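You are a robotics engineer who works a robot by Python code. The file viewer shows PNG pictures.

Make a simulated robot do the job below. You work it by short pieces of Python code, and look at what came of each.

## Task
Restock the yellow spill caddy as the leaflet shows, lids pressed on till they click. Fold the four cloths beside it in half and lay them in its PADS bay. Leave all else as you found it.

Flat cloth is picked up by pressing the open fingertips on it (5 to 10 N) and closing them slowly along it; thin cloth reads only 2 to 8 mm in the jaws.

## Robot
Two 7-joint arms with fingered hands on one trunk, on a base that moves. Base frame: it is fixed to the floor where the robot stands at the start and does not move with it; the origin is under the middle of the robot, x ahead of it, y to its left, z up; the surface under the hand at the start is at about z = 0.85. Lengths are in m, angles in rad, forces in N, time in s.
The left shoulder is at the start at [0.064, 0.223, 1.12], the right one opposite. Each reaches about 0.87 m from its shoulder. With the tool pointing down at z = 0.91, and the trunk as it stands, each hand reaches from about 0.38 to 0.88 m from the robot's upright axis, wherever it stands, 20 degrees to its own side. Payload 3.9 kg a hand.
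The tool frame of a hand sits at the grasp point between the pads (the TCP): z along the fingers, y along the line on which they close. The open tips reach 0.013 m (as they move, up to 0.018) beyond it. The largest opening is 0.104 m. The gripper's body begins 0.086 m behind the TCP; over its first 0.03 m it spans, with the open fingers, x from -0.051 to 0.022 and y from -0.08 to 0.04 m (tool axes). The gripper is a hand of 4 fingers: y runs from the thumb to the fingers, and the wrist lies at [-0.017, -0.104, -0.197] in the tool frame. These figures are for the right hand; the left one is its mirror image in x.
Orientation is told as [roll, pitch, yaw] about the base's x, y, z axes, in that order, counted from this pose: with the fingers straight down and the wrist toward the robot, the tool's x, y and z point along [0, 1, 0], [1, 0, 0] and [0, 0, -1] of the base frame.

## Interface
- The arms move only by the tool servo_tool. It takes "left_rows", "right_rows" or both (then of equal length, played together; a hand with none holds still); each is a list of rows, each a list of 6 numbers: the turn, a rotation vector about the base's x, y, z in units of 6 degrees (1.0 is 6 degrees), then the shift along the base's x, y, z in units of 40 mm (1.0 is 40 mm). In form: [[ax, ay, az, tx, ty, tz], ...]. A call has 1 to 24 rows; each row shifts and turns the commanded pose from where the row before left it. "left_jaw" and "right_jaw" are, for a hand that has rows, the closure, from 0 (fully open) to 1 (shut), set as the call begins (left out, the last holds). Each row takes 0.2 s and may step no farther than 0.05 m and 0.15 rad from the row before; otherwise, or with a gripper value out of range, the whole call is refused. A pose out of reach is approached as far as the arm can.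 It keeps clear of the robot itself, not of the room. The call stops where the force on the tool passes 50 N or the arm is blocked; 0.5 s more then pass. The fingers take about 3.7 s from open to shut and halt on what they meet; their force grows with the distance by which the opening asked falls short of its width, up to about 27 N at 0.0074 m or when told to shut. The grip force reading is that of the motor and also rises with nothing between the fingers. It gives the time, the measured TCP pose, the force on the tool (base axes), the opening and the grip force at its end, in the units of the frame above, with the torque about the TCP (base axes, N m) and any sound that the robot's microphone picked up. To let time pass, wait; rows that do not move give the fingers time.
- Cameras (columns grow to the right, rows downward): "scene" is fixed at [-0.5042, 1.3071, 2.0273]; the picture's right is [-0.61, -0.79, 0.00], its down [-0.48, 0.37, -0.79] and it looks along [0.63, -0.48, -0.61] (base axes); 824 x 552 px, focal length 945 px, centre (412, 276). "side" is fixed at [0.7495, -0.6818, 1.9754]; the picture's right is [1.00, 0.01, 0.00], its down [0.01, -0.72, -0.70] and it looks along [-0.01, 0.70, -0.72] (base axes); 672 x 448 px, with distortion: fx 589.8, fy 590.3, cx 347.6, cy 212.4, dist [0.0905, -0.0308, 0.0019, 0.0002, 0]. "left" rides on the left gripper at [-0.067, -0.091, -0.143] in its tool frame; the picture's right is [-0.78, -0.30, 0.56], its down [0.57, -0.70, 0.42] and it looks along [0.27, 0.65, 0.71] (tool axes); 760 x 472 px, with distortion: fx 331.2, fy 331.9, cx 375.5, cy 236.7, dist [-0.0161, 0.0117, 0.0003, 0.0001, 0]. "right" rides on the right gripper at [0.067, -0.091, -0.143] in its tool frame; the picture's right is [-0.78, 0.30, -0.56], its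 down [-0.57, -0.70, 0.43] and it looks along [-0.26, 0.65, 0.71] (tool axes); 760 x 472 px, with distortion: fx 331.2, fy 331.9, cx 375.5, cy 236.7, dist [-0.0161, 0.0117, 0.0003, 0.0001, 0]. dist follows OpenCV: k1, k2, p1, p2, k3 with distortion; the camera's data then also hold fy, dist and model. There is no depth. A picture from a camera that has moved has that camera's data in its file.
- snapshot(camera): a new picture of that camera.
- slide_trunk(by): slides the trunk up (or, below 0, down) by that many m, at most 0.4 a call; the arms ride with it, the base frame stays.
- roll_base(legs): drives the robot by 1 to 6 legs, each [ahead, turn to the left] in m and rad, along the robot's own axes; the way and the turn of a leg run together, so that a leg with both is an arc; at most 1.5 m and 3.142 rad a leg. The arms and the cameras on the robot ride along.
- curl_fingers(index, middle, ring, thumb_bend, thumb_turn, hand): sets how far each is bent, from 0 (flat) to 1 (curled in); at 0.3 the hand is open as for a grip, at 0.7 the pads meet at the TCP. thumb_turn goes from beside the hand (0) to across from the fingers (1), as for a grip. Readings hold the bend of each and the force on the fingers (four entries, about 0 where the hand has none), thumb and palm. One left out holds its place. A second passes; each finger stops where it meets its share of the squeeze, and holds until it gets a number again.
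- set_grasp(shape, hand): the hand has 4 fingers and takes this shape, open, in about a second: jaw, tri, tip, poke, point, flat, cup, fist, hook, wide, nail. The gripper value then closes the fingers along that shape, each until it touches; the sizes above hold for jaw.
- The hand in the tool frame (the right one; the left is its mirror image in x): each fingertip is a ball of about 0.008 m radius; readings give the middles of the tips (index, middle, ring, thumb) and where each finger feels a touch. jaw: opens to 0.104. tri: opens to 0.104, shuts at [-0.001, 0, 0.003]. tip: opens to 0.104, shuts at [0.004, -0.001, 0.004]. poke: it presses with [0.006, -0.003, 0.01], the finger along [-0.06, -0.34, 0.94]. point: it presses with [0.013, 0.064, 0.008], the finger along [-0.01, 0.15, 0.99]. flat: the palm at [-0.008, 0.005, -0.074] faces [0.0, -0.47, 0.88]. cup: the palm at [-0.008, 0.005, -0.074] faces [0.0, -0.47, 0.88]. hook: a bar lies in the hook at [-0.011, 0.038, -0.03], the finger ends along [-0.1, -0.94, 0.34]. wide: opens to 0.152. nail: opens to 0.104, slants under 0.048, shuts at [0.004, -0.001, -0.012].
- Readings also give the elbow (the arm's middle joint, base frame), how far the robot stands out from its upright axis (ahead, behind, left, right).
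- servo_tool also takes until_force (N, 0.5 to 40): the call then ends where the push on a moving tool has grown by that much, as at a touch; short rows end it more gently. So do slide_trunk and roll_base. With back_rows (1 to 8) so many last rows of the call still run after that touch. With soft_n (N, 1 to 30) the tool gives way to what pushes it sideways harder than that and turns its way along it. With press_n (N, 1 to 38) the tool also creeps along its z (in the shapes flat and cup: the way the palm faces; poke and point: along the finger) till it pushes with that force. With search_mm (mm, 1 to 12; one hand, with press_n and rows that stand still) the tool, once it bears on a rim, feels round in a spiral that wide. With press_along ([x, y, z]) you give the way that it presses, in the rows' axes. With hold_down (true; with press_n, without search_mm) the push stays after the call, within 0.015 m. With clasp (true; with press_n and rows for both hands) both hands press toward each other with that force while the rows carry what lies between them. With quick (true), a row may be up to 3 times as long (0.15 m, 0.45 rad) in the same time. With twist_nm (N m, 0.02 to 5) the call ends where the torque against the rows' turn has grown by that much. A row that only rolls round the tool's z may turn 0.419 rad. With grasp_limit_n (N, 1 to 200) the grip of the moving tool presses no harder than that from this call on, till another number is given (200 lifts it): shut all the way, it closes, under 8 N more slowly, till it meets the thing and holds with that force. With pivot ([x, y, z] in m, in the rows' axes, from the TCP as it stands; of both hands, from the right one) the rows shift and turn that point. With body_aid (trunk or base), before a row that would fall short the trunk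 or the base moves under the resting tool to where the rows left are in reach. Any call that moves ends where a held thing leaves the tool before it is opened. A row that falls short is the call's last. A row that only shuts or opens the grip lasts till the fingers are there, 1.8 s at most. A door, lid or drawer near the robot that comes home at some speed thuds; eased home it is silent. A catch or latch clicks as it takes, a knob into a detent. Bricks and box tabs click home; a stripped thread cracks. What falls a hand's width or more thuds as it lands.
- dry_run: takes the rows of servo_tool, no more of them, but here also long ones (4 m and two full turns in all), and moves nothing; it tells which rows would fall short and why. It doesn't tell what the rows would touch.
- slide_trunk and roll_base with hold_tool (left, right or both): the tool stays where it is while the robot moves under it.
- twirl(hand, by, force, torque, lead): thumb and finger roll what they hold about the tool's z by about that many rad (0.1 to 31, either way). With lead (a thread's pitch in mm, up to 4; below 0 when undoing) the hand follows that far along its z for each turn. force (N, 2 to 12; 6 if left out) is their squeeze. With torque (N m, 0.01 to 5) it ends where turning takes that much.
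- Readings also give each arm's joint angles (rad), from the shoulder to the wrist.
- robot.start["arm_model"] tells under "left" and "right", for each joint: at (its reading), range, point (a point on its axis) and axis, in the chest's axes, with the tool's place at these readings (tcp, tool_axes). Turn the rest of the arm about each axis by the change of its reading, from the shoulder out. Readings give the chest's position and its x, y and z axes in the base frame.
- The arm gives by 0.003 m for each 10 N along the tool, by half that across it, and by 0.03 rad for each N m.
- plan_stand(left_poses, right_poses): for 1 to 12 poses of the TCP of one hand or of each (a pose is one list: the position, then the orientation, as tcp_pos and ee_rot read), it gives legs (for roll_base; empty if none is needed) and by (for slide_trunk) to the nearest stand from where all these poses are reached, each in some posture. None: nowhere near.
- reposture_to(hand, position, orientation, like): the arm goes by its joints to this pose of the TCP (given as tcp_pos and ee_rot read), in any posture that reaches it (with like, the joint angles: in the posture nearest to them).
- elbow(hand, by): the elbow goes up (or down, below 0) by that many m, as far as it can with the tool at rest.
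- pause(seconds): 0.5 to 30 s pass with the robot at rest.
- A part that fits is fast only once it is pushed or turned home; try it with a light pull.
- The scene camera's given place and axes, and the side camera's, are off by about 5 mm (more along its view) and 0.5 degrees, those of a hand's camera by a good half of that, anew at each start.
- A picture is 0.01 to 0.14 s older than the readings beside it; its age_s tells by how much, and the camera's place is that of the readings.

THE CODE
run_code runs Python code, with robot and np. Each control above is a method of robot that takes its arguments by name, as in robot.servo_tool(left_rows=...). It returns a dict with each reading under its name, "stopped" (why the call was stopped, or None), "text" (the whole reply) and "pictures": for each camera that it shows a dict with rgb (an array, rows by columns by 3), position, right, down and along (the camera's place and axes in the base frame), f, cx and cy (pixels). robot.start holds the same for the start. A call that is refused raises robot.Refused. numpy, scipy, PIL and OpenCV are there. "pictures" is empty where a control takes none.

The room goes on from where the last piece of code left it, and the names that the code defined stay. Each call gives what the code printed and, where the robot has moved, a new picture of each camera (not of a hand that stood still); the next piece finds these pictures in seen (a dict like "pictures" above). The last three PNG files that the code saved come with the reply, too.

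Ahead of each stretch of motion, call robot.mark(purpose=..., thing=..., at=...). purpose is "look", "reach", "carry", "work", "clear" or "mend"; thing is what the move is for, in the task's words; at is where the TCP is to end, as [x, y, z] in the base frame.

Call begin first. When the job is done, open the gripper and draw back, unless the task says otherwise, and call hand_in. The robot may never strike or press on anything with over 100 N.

Request:
begin()

```text
The code runs in /workdir/runs/start0.
time: 0.0
left_tcp_pos: [0.3875, 0.4703, 1.0447]
left_ee_rot: [0.002, 0.004, 0.007]
left_wrist_force: [0.0, 0.0, 0.0]
left_torque: [0.0, 0.0, 0.0]
left_width: 0.1038
left_grasp_force: 0.1
left_shape: jaw
left_bend: [0.3, 0.3, 0.3, 0.3, 0.98]
left_finger forces: [0.0, 0.1, 0.0, 0.0, 0.0, 0.1]
left_fingertips: [[-0.0126, 0.0592, 0.0028], [0.0114, 0.0601, 0.0037], [0.0344, 0.0609, -0.0002], [0.0005, -0.0606, 0.0007]]
left_joint angles: [-0.271, 1.044, 0.901, 2.316, 1.337, -1.721, 0.26]
left_elbow: [0.0302, 0.4841, 0.9969]
right_tcp_pos: [0.5012, 0.0776, 1.1251]
right_ee_rot: [-0.003, 0.0, -0.003]
right_wrist_force: [0.0, 0.0, 0.0]
right_torque: [0.0, 0.0, 0.0]
right_width: 0.1038
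right_grasp_force: 0.1
right_shape: jaw
right_bend: [0.3, 0.3, 0.3, 0.3, 0.98]
right_finger forces: [0.1, 0.0, 0.0, 0.0, 0.0, 0.0]
right_fingertips: [[0.0124, 0.0592, 0.0026], [-0.0111, 0.0601, 0.0037], [-0.0351, 0.0584, 0.0], [0.0004, -0.0596, 0.0016]]
right_joint angles: [1.845, 0.691, -1.082, 1.585, -1.831, 1.681, -1.888]
right_elbow: [0.3532, -0.2711, 1.254]
trunk travel left (down, up): [-0.572, 0.368]
robot x, y, heading: [-0.0047, -0.0041, 0.001]
stands out: [0.58, 0.24, 0.55, 0.34]
chest position: [0.0, 0.0003, 1.1189]
chest axes: [[1.0, 0.0, -0.0002], [0.0, 1.0, -0.0002], [0.0002, 0.0002, 1.0]]
at 0 s; pictures: scene, right, left, side
```

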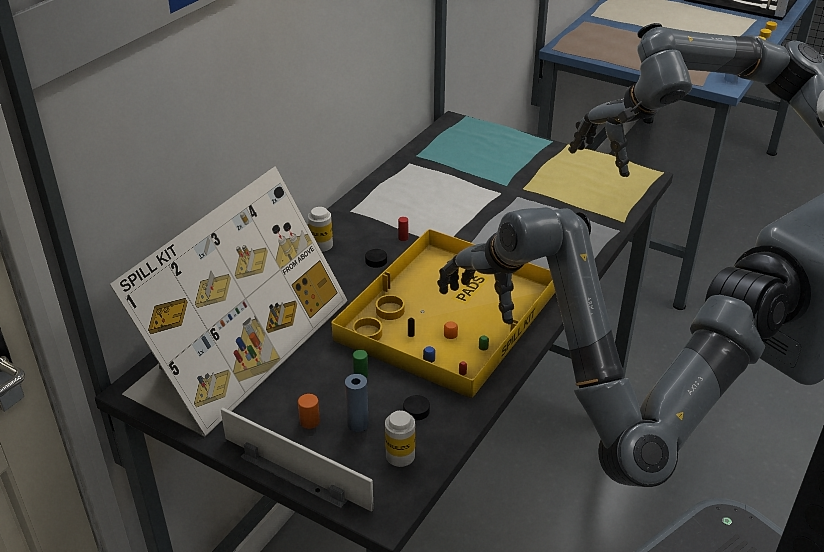

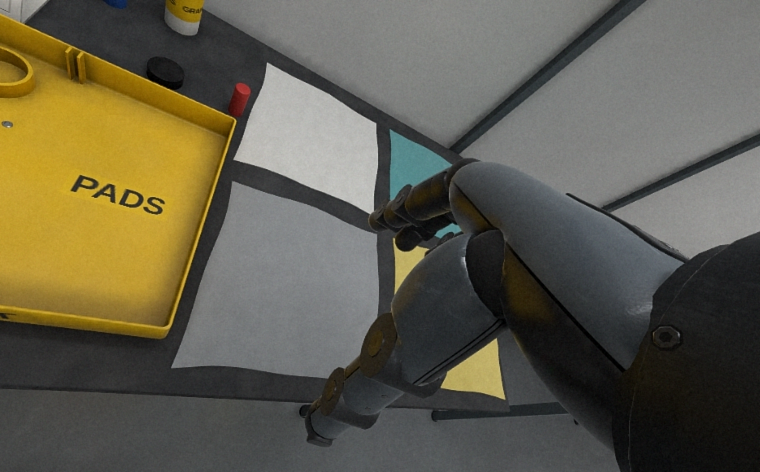

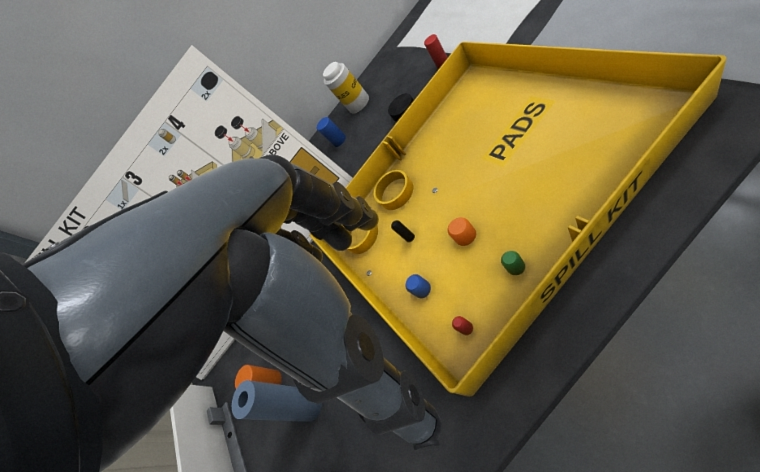

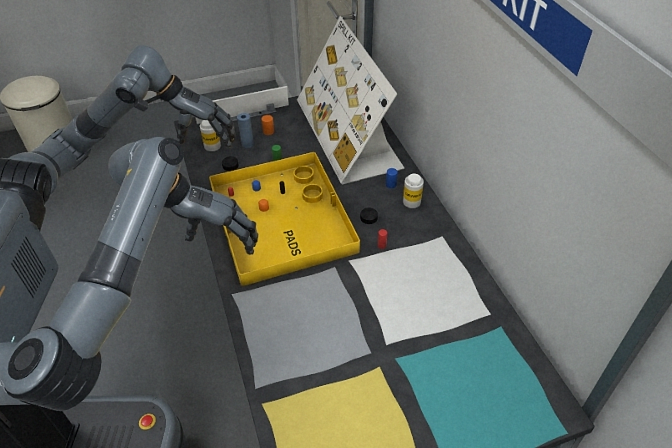

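```python
from PIL import Image
import cv2, os
print(robot.start.keys())
P=robot.start['pictures']
for k,v in P.items():
    print(k,{a:(b if a!='rgb' else b.shape) for a,b in v.items()})
    Image.fromarray(v['rgb']).save(f'start_{k}.png')
def crop(img,box,s,name):
    im=Image.fromarray(img).crop(box)
    im=im.resize((int(im.width*s),int(im.height*s)),Image.LANCZOS); im.save(name)
crop(P['scene']['rgb'],(100,155,360,445),4.5,'c1.png')
crop(P['side']['rgb'],(285,5,415,195),6,'c2.png')
crop(P['left']['rgb'],(30,35,360,265),4,'c3.png')
print(robot.start['arm_model'])
print(os.getcwd())
```

```text
dict_keys(['stopped', 'text', 'time', 'left_tcp_pos', 'left_ee_rot', 'left_wrist_force', 'left_torque', 'left_width', 'left_grasp_force', 'left_shape', 'left_bend', 'left_finger forces', 'left_fingertips', 'left_joint angles', 'left_elbow', 'right_tcp_pos', 'right_ee_rot', 'right_wrist_force', 'right_torque', 'right_width', 'right_grasp_force', 'right_shape', 'right_bend', 'right_finger forces', 'right_fingertips', 'right_joint angles', 'right_elbow', 'trunk travel left (down, up)', 'robot x, y, heading', 'stands out', 'chest position', 'chest axes', 'pictures', 'arm_model'])
scene {'position': array([-0.5042,  1.3071,  2.0273]), 'right': array([-0.6096, -0.7927,  0.    ]), 'down': array([-0.4816,  0.3704, -0.7943]), 'along': array([ 0.6296, -0.4842, -0.6076]), 'f': 944.7, 'cx': 412.0, 'cy': 276.0, 'age_s': 0.078, 'rgb': (552, 824, 3)}
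right {'position': array([0.4119, 0.1455, 1.2678]), 'right': array([ 0.2939, -0.7744,  0.5603]), 'down': array([-0.7025, -0.5726, -0.4228]), 'along': array([ 0.6482, -0.2694, -0.7123]), 'f': 331.2, 'cx': 375.5, 'cy': 236.7, 'fy': 331.9, 'dist': array([-0.0161,  0.0117,  0.0003,  0.0001,  0.    ]), 'model': 'radial', 'age_s': 0.043, 'rgb': (472, 760, 3)}
left {'position': array([0.298 , 0.4019, 1.1876]), 'right': array([-0.2913, -0.7778, -0.557 ]), 'down': array([-0.7078,  0.5669, -0.4215]), 'along': array([ 0.6436,  0.2715, -0.7157]), 'f': 331.2, 'cx': 375.5, 'cy': 236.7, 'fy': 331.9, 'dist': array([-0.0161,  0.0117,  0.0003,  0.0001,  0.    ]), 'model': 'radial', 'age_s': 0.038, 'rgb': (472, 760, 3)}
side {'position': array([ 0.7495, -0.6818,  1.9754]), 'right': array([0.9999, 0.0102, 0.    ]), 'down': array([ 0.0073, -0.7172, -0.6969]), 'along': array([-0.0071,  0.6968, -0.7172]), 'f': 589.8, 'cx': 347.6, 'cy': 212.4, 'fy': 590.3, 'dist': array([ 0.0905, -0.0308,  0.0019,  0.0002,  0.    ]), 'model': 'radial', 'age_s': 0.089, 'rgb': (448, 672, 3)}
{'left': {'at': [-0.27035, 1.04353, 0.90129, 2.3164, 1.33692, -1.72159, 0.2597], 'range': [[-1.15192, 2.96706], [-0.40143, 2.56563], [-2.56563, 2.56563], [0.03491, 2.51327], [-2.86234, 2.86234], [-2.00713, 2.00713], [-3.00197, 3.00197]], 'point': [[0.0698, 0.1534, 0.0001], [0.0643, 0.2226, 0.0008], [0.0473, 0.2969, -0.0406], [0.0296, 0.4837, -0.1223], [0.114, 0.4841, -0.0472], [0.2831, 0.4855, 0.1229], [0.3161, 0.4859, 0.0789]], 'axis': [[0.0, -0.9553, -0.2957], [0.9637, 0.0789, -0.2549], [0.1965, -0.8564, 0.4775], [0.6436, -0.2547, -0.7217], [-0.6767, 0.251, -0.6921], [-0.1986, -0.9675, -0.1566], [-0.5993, -0.0066, 0.8005]], 'slides': [False, False, False, False, False, False, False], 'tcp': [0.387, 0.47, -0.074], 'tool_axes':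 [[-0.0072, 1.0, 0.0028], [1.0, 0.0072, -0.0031], [-0.0032, 0.0028, -1.0]]}, 'right': {'at': [1.84446, 0.69098, -1.08298, 1.58424, -1.83085, 1.68093, -1.8881], 'range': [[-1.15192, 2.96706], [-0.40143, 2.56563], [-2.56563, 2.56563], [0.03491, 2.51327], [-2.86234, 2.86234], [-2.00713, 2.00713], [-3.00197, 3.00197]], 'point': [[0.0698, -0.1537, 0.0001], [0.0896, -0.2155, 0.025], [0.1668, -0.2407, 0.0555], [0.3529, -0.2715, 0.1349], [0.3997, -0.1767, 0.1751], [0.396, 0.0614, 0.2029], [0.4291, 0.0612, 0.159]], 'axis': [[0.0, -0.9554, 0.2954], [0.2705, -0.2844, -0.9198], [0.8901, -0.2903, 0.3515], [-0.4109, -0.1772, 0.8943], [0.1853, 0.9442, 0.2722], [-0.7569, 0.3138, -0.5732], [0.6025, -0.0045, -0.7981]], 'slides': [False, False, False, False, False, False, False], 'tcp': [0.5007, 0.0773, 0.0064], 'tool_axes': [[0.0043, 1.0, -0.0025], [1.0, -0.0043, 0.0009], [0.0009, -0.0025, -1.0]]}}
/workdir/runs/start0
at 0 s; pictures: c1.png, c2.png, c3.png
```

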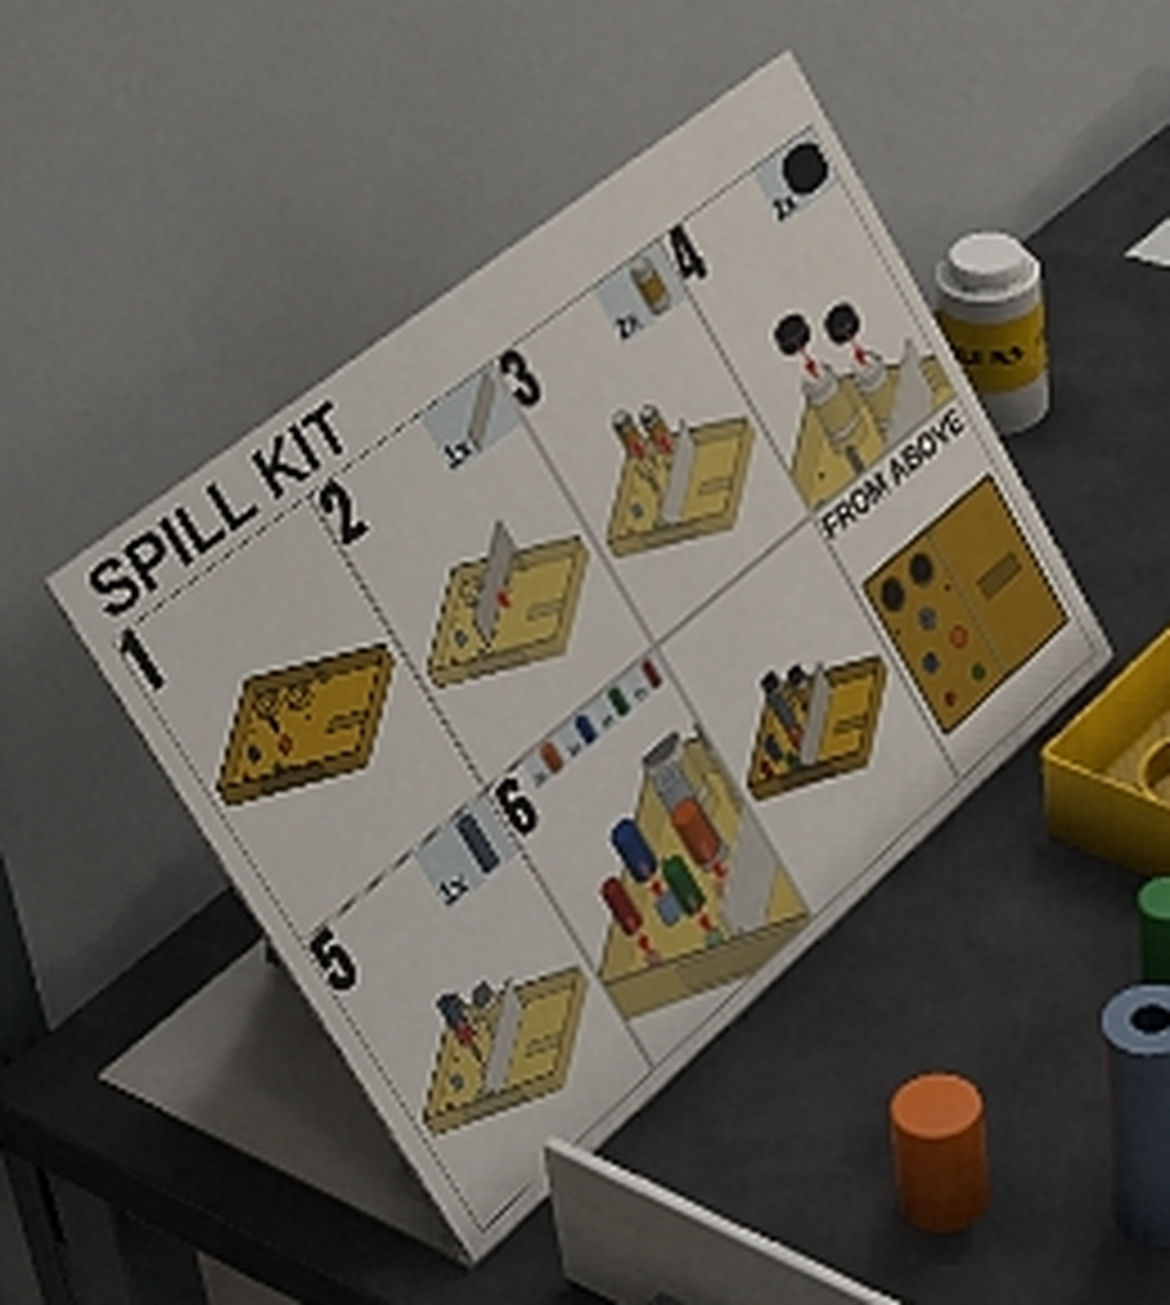

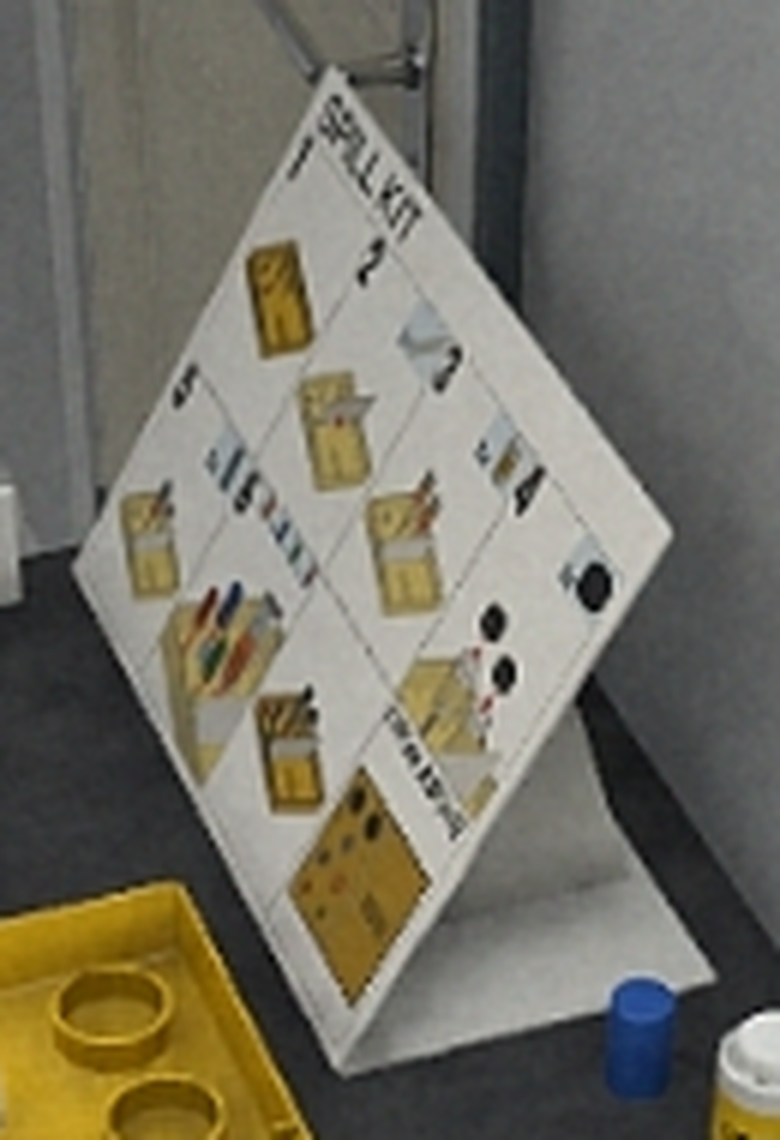

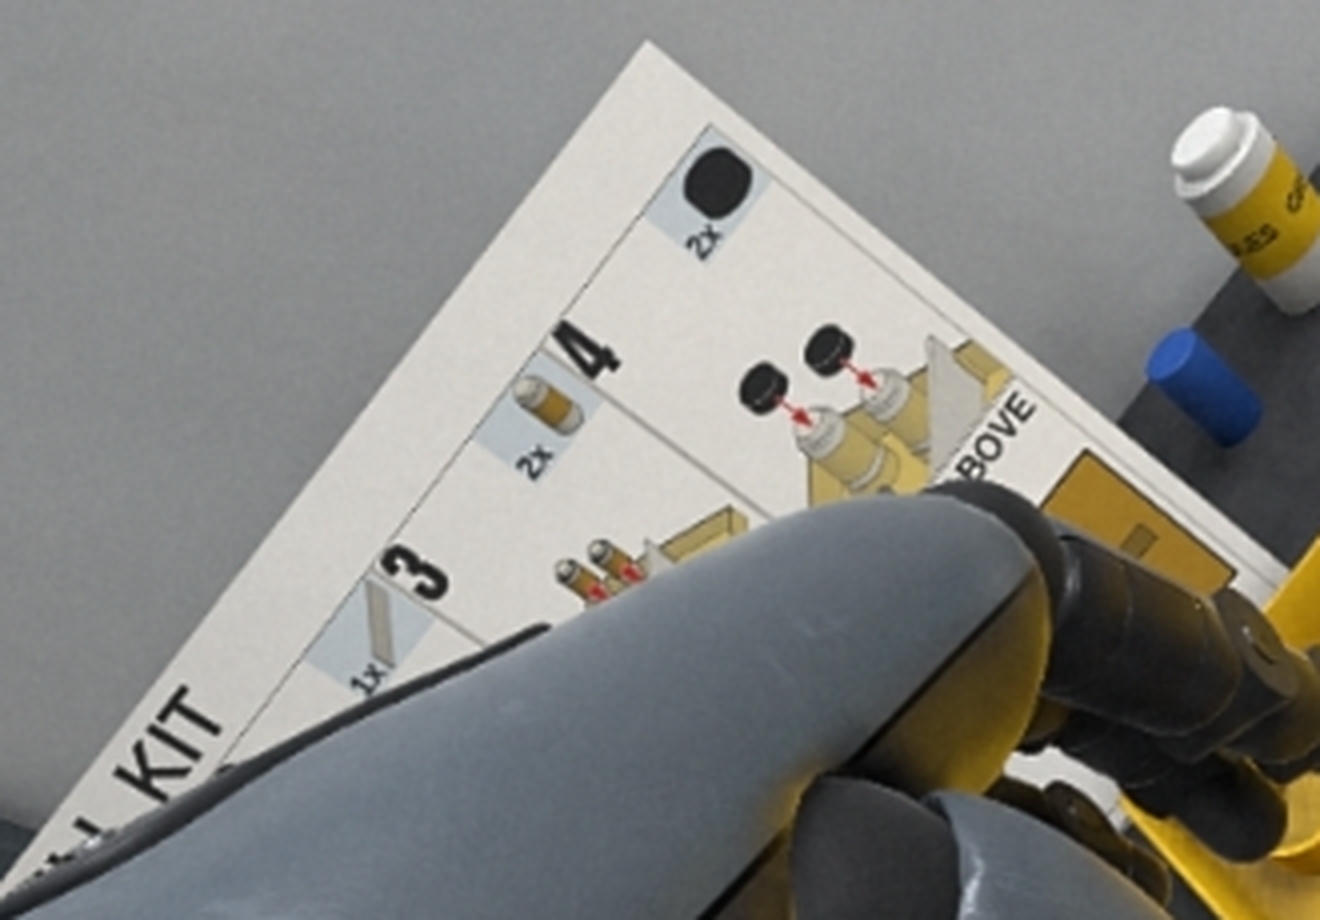

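```python
def snap(cam,n=1):
    acc=None
    for i in range(n):
        r=robot.snapshot(camera=cam)
        p=r['pictures'][cam]
        acc=p['rgb'].astype(float) if acc is None else acc+p['rgb']
    p=dict(p); p['rgb']=(acc/n).round().astype(np.uint8)
    return p
S0={c:snap(c,8) for c in ['scene','side','left','right']}
def gcrop(img,box,s,name,gamma=0.75,grid=10):
    a=(255*(img/255.)**gamma).astype(np.uint8)
    x0,y0,x1,y1=box
    im=cv2.resize(a[y0:y1,x0:x1],None,fx=s,fy=s,interpolation=cv2.INTER_CUBIC)
    im=np.ascontiguousarray(im)
    if grid:
        for x in range((x0//grid+1)*grid,x1,grid):
            X=int((x-x0+0.5)*s); cv2.line(im,(X,0),(X,8),(255,0,255),1)
            if x%(grid*2)==0: cv2.putText(im,str(x),(X-12,20),cv2.FONT_HERSHEY_SIMPLEX,0.4,(255,0,255),1)
        for y in range((y0//grid+1)*grid,y1,grid):
            Y=int((y-y0+0.5)*s); cv2.line(im,(0,Y),(8,Y),(255,0,255),1)
            if y%(grid*2)==0: cv2.putText(im,str(y),(10,Y+4),cv2.FONT_HERSHEY_SIMPLEX,0.4,(255,0,255),1)
    Image.fromarray(im).save(name)
gcrop(S0['scene']['rgb'],(210,335,450,520),5,'c1.png')
gcrop(S0['scene']['rgb'],(300,195,570,405),5,'c2.png')
gcrop(S0['side']['rgb'],(190,70,440,300),5,'c3.png')
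```

```text
at 0 s; pictures: c1.png, c2.png, c3.png
```

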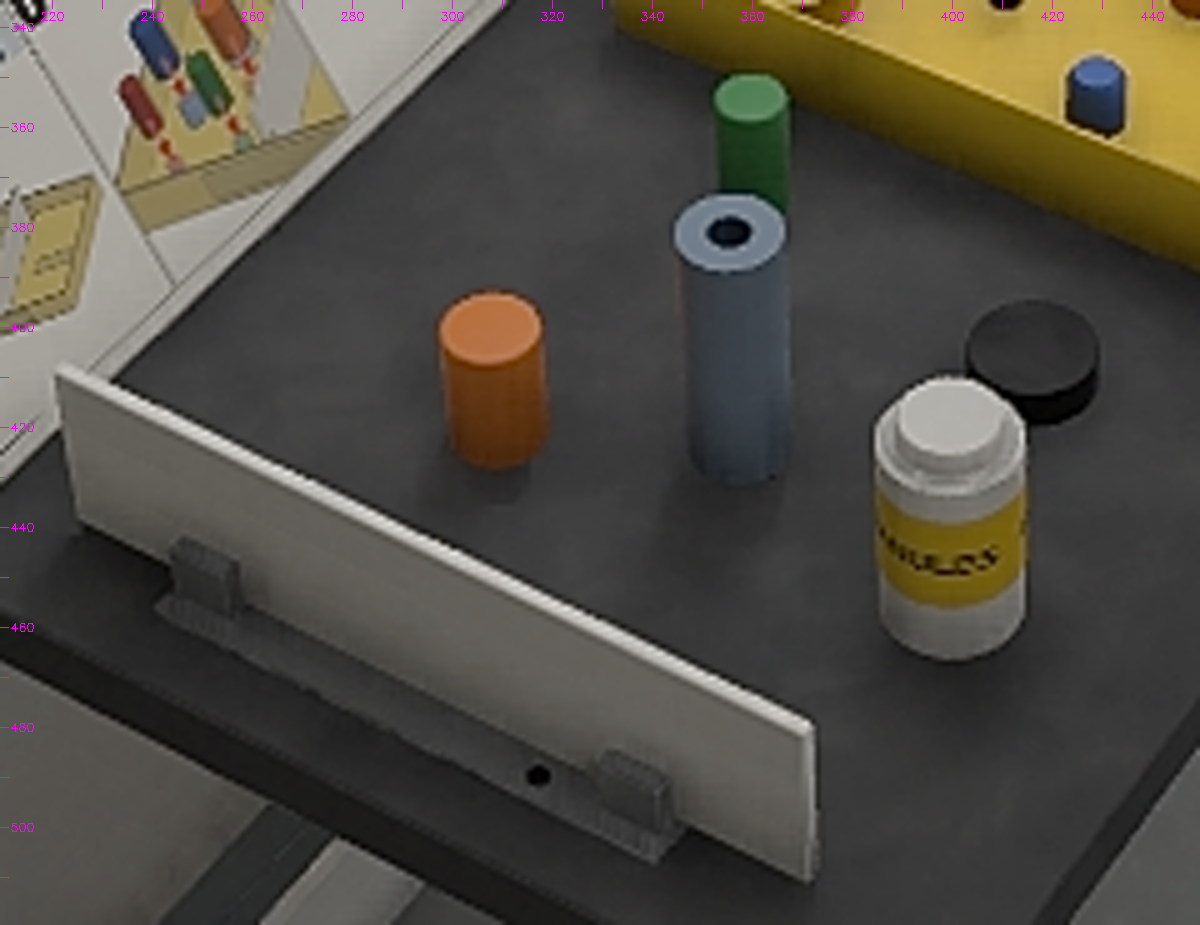

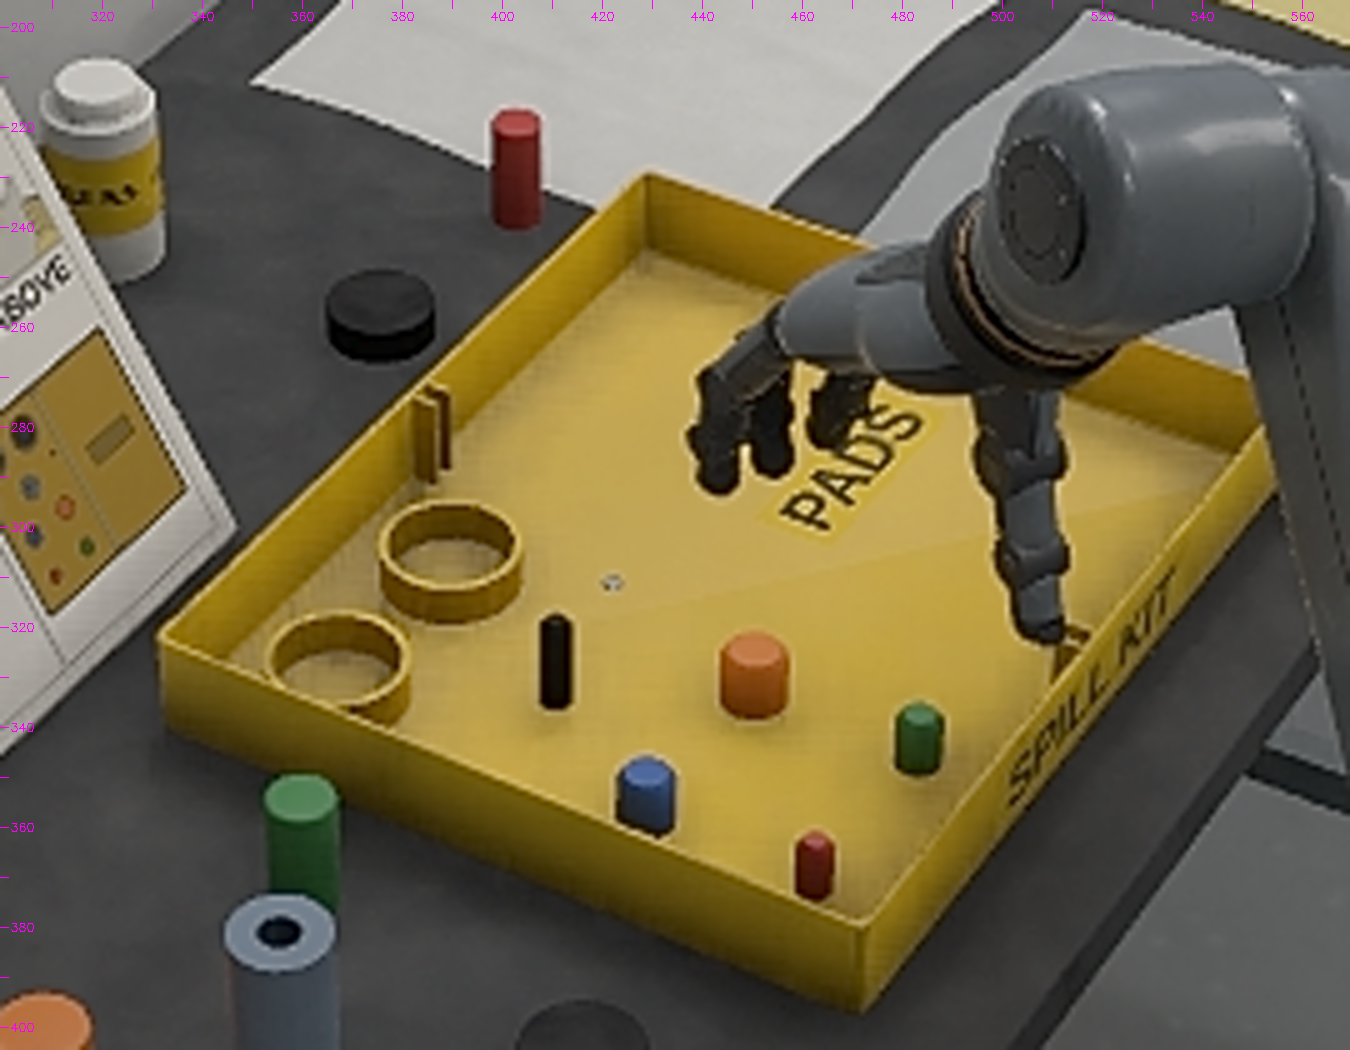

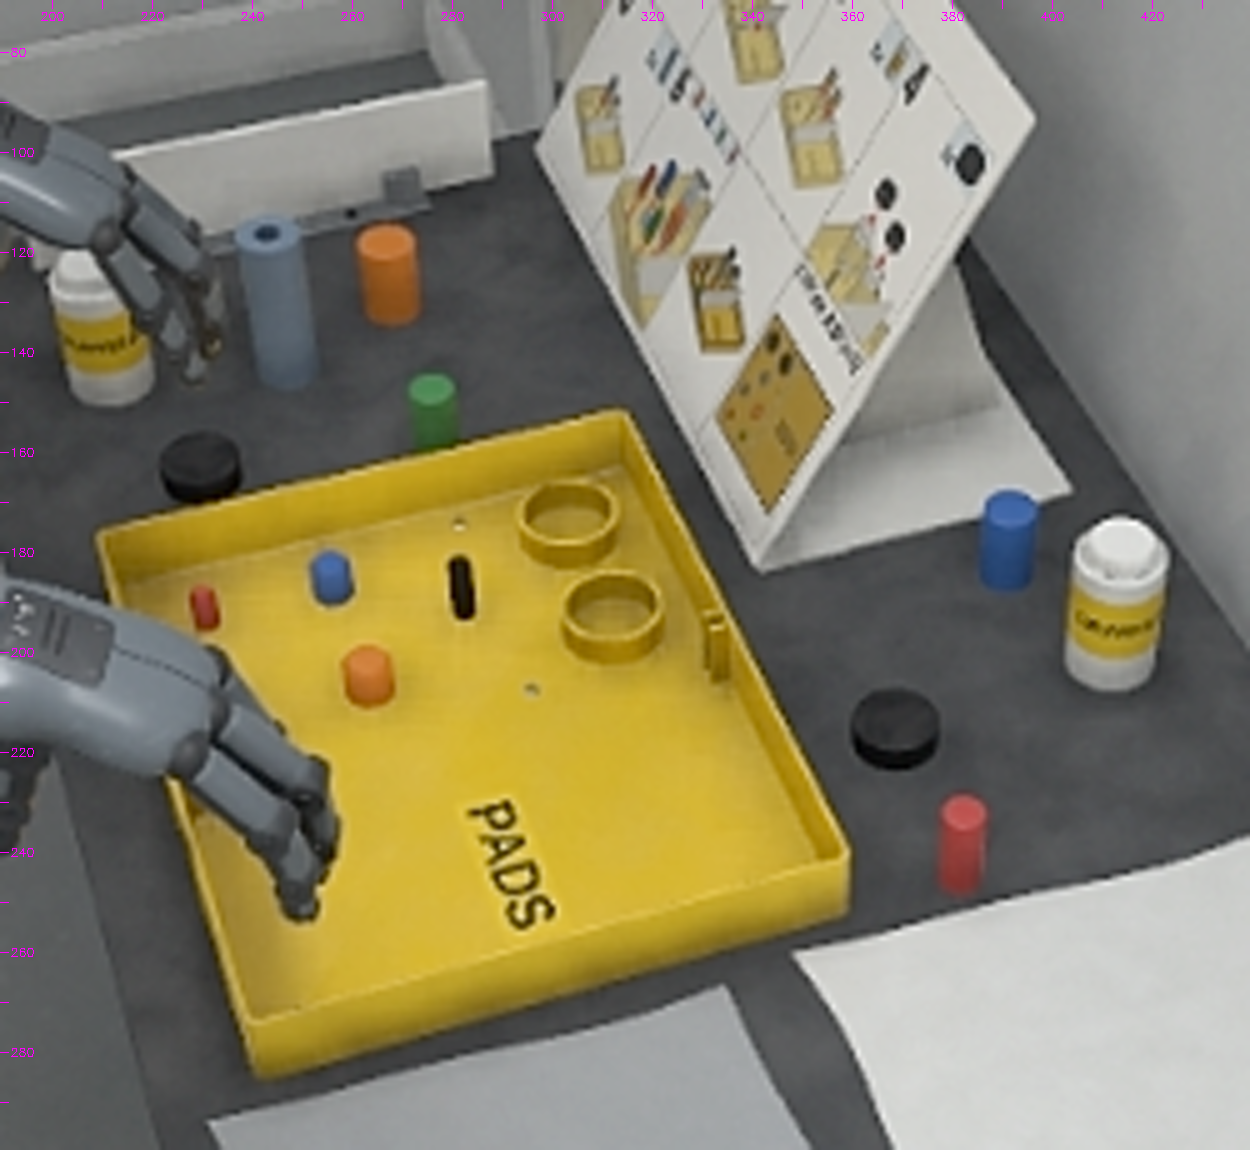

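```python
from scipy.spatial.transform import Rotation as Rot
from scipy.optimize import least_squares
def camR(p): 
    R=np.array([p['right'],p['down'],p['along']],float)
    u,s,vt=np.linalg.svd(R); return u@vt
def proj(p,X):
    X=np.atleast_2d(np.array(X,float))
    c=(X-p['position'])@camR(p).T
    x=c[:,0]/c[:,2]; y=c[:,1]/c[:,2]
    if 'dist' in p:
        k1,k2,p1,p2,k3=p['dist']; r2=x*x+y*y; k=1+k1*r2+k2*r2**2+k3*r2**3
        x,y=x*k+2*p1*x*y+p2*(r2+2*x*x), y*k+p1*(r2+2*y*y)+2*p2*x*y
    return np.stack([p['f']*x+p['cx'],p.get('fy',p['f'])*y+p['cy']],1)
def ray(p,uv):
    K=np.array([[p['f'],0,p['cx']],[0,p.get('fy',p['f']),p['cy']],[0,0,1]])
    n=cv2.undistortPoints(np.array(uv,float).reshape(1,1,2),K,np.array(p.get('dist',np.zeros(5)),float)).ravel()
    d=camR(p).T@np.array([n[0],n[1],1]); return d/np.linalg.norm(d)
def onz(p,uv,z):
    d=ray(p,uv); return p['position']+d*(z-p['position'][2])/d[2]
def tri(obs):
    A=np.zeros((3,3)); b=np.zeros(3)
    for p,uv in obs:
        d=ray(p,uv); M=np.eye(3)-np.outer(d,d); A+=M; b+=M@p['position']
    X=np.linalg.solve(A,b)
    X=least_squares(lambda X:np.concatenate([proj(p,X)[0]-uv for p,uv in obs]),X).x
    return X,[np.round(proj(p,X)[0]-uv,1) for p,uv in obs]
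np.set_printoptions(precision=4,suppress=True,linewidth=150)
gcrop(S0['left']['rgb'],(300,20,560,250),5,'c1.png')
gcrop(S0['left']['rgb'],(340,170,620,410),5,'c2.png')
gcrop(S0['right']['rgb'],(0,0,290,220),4.5,'c3.png')
```

```text
at 0 s; pictures: c1.png, c2.png, c3.png
```

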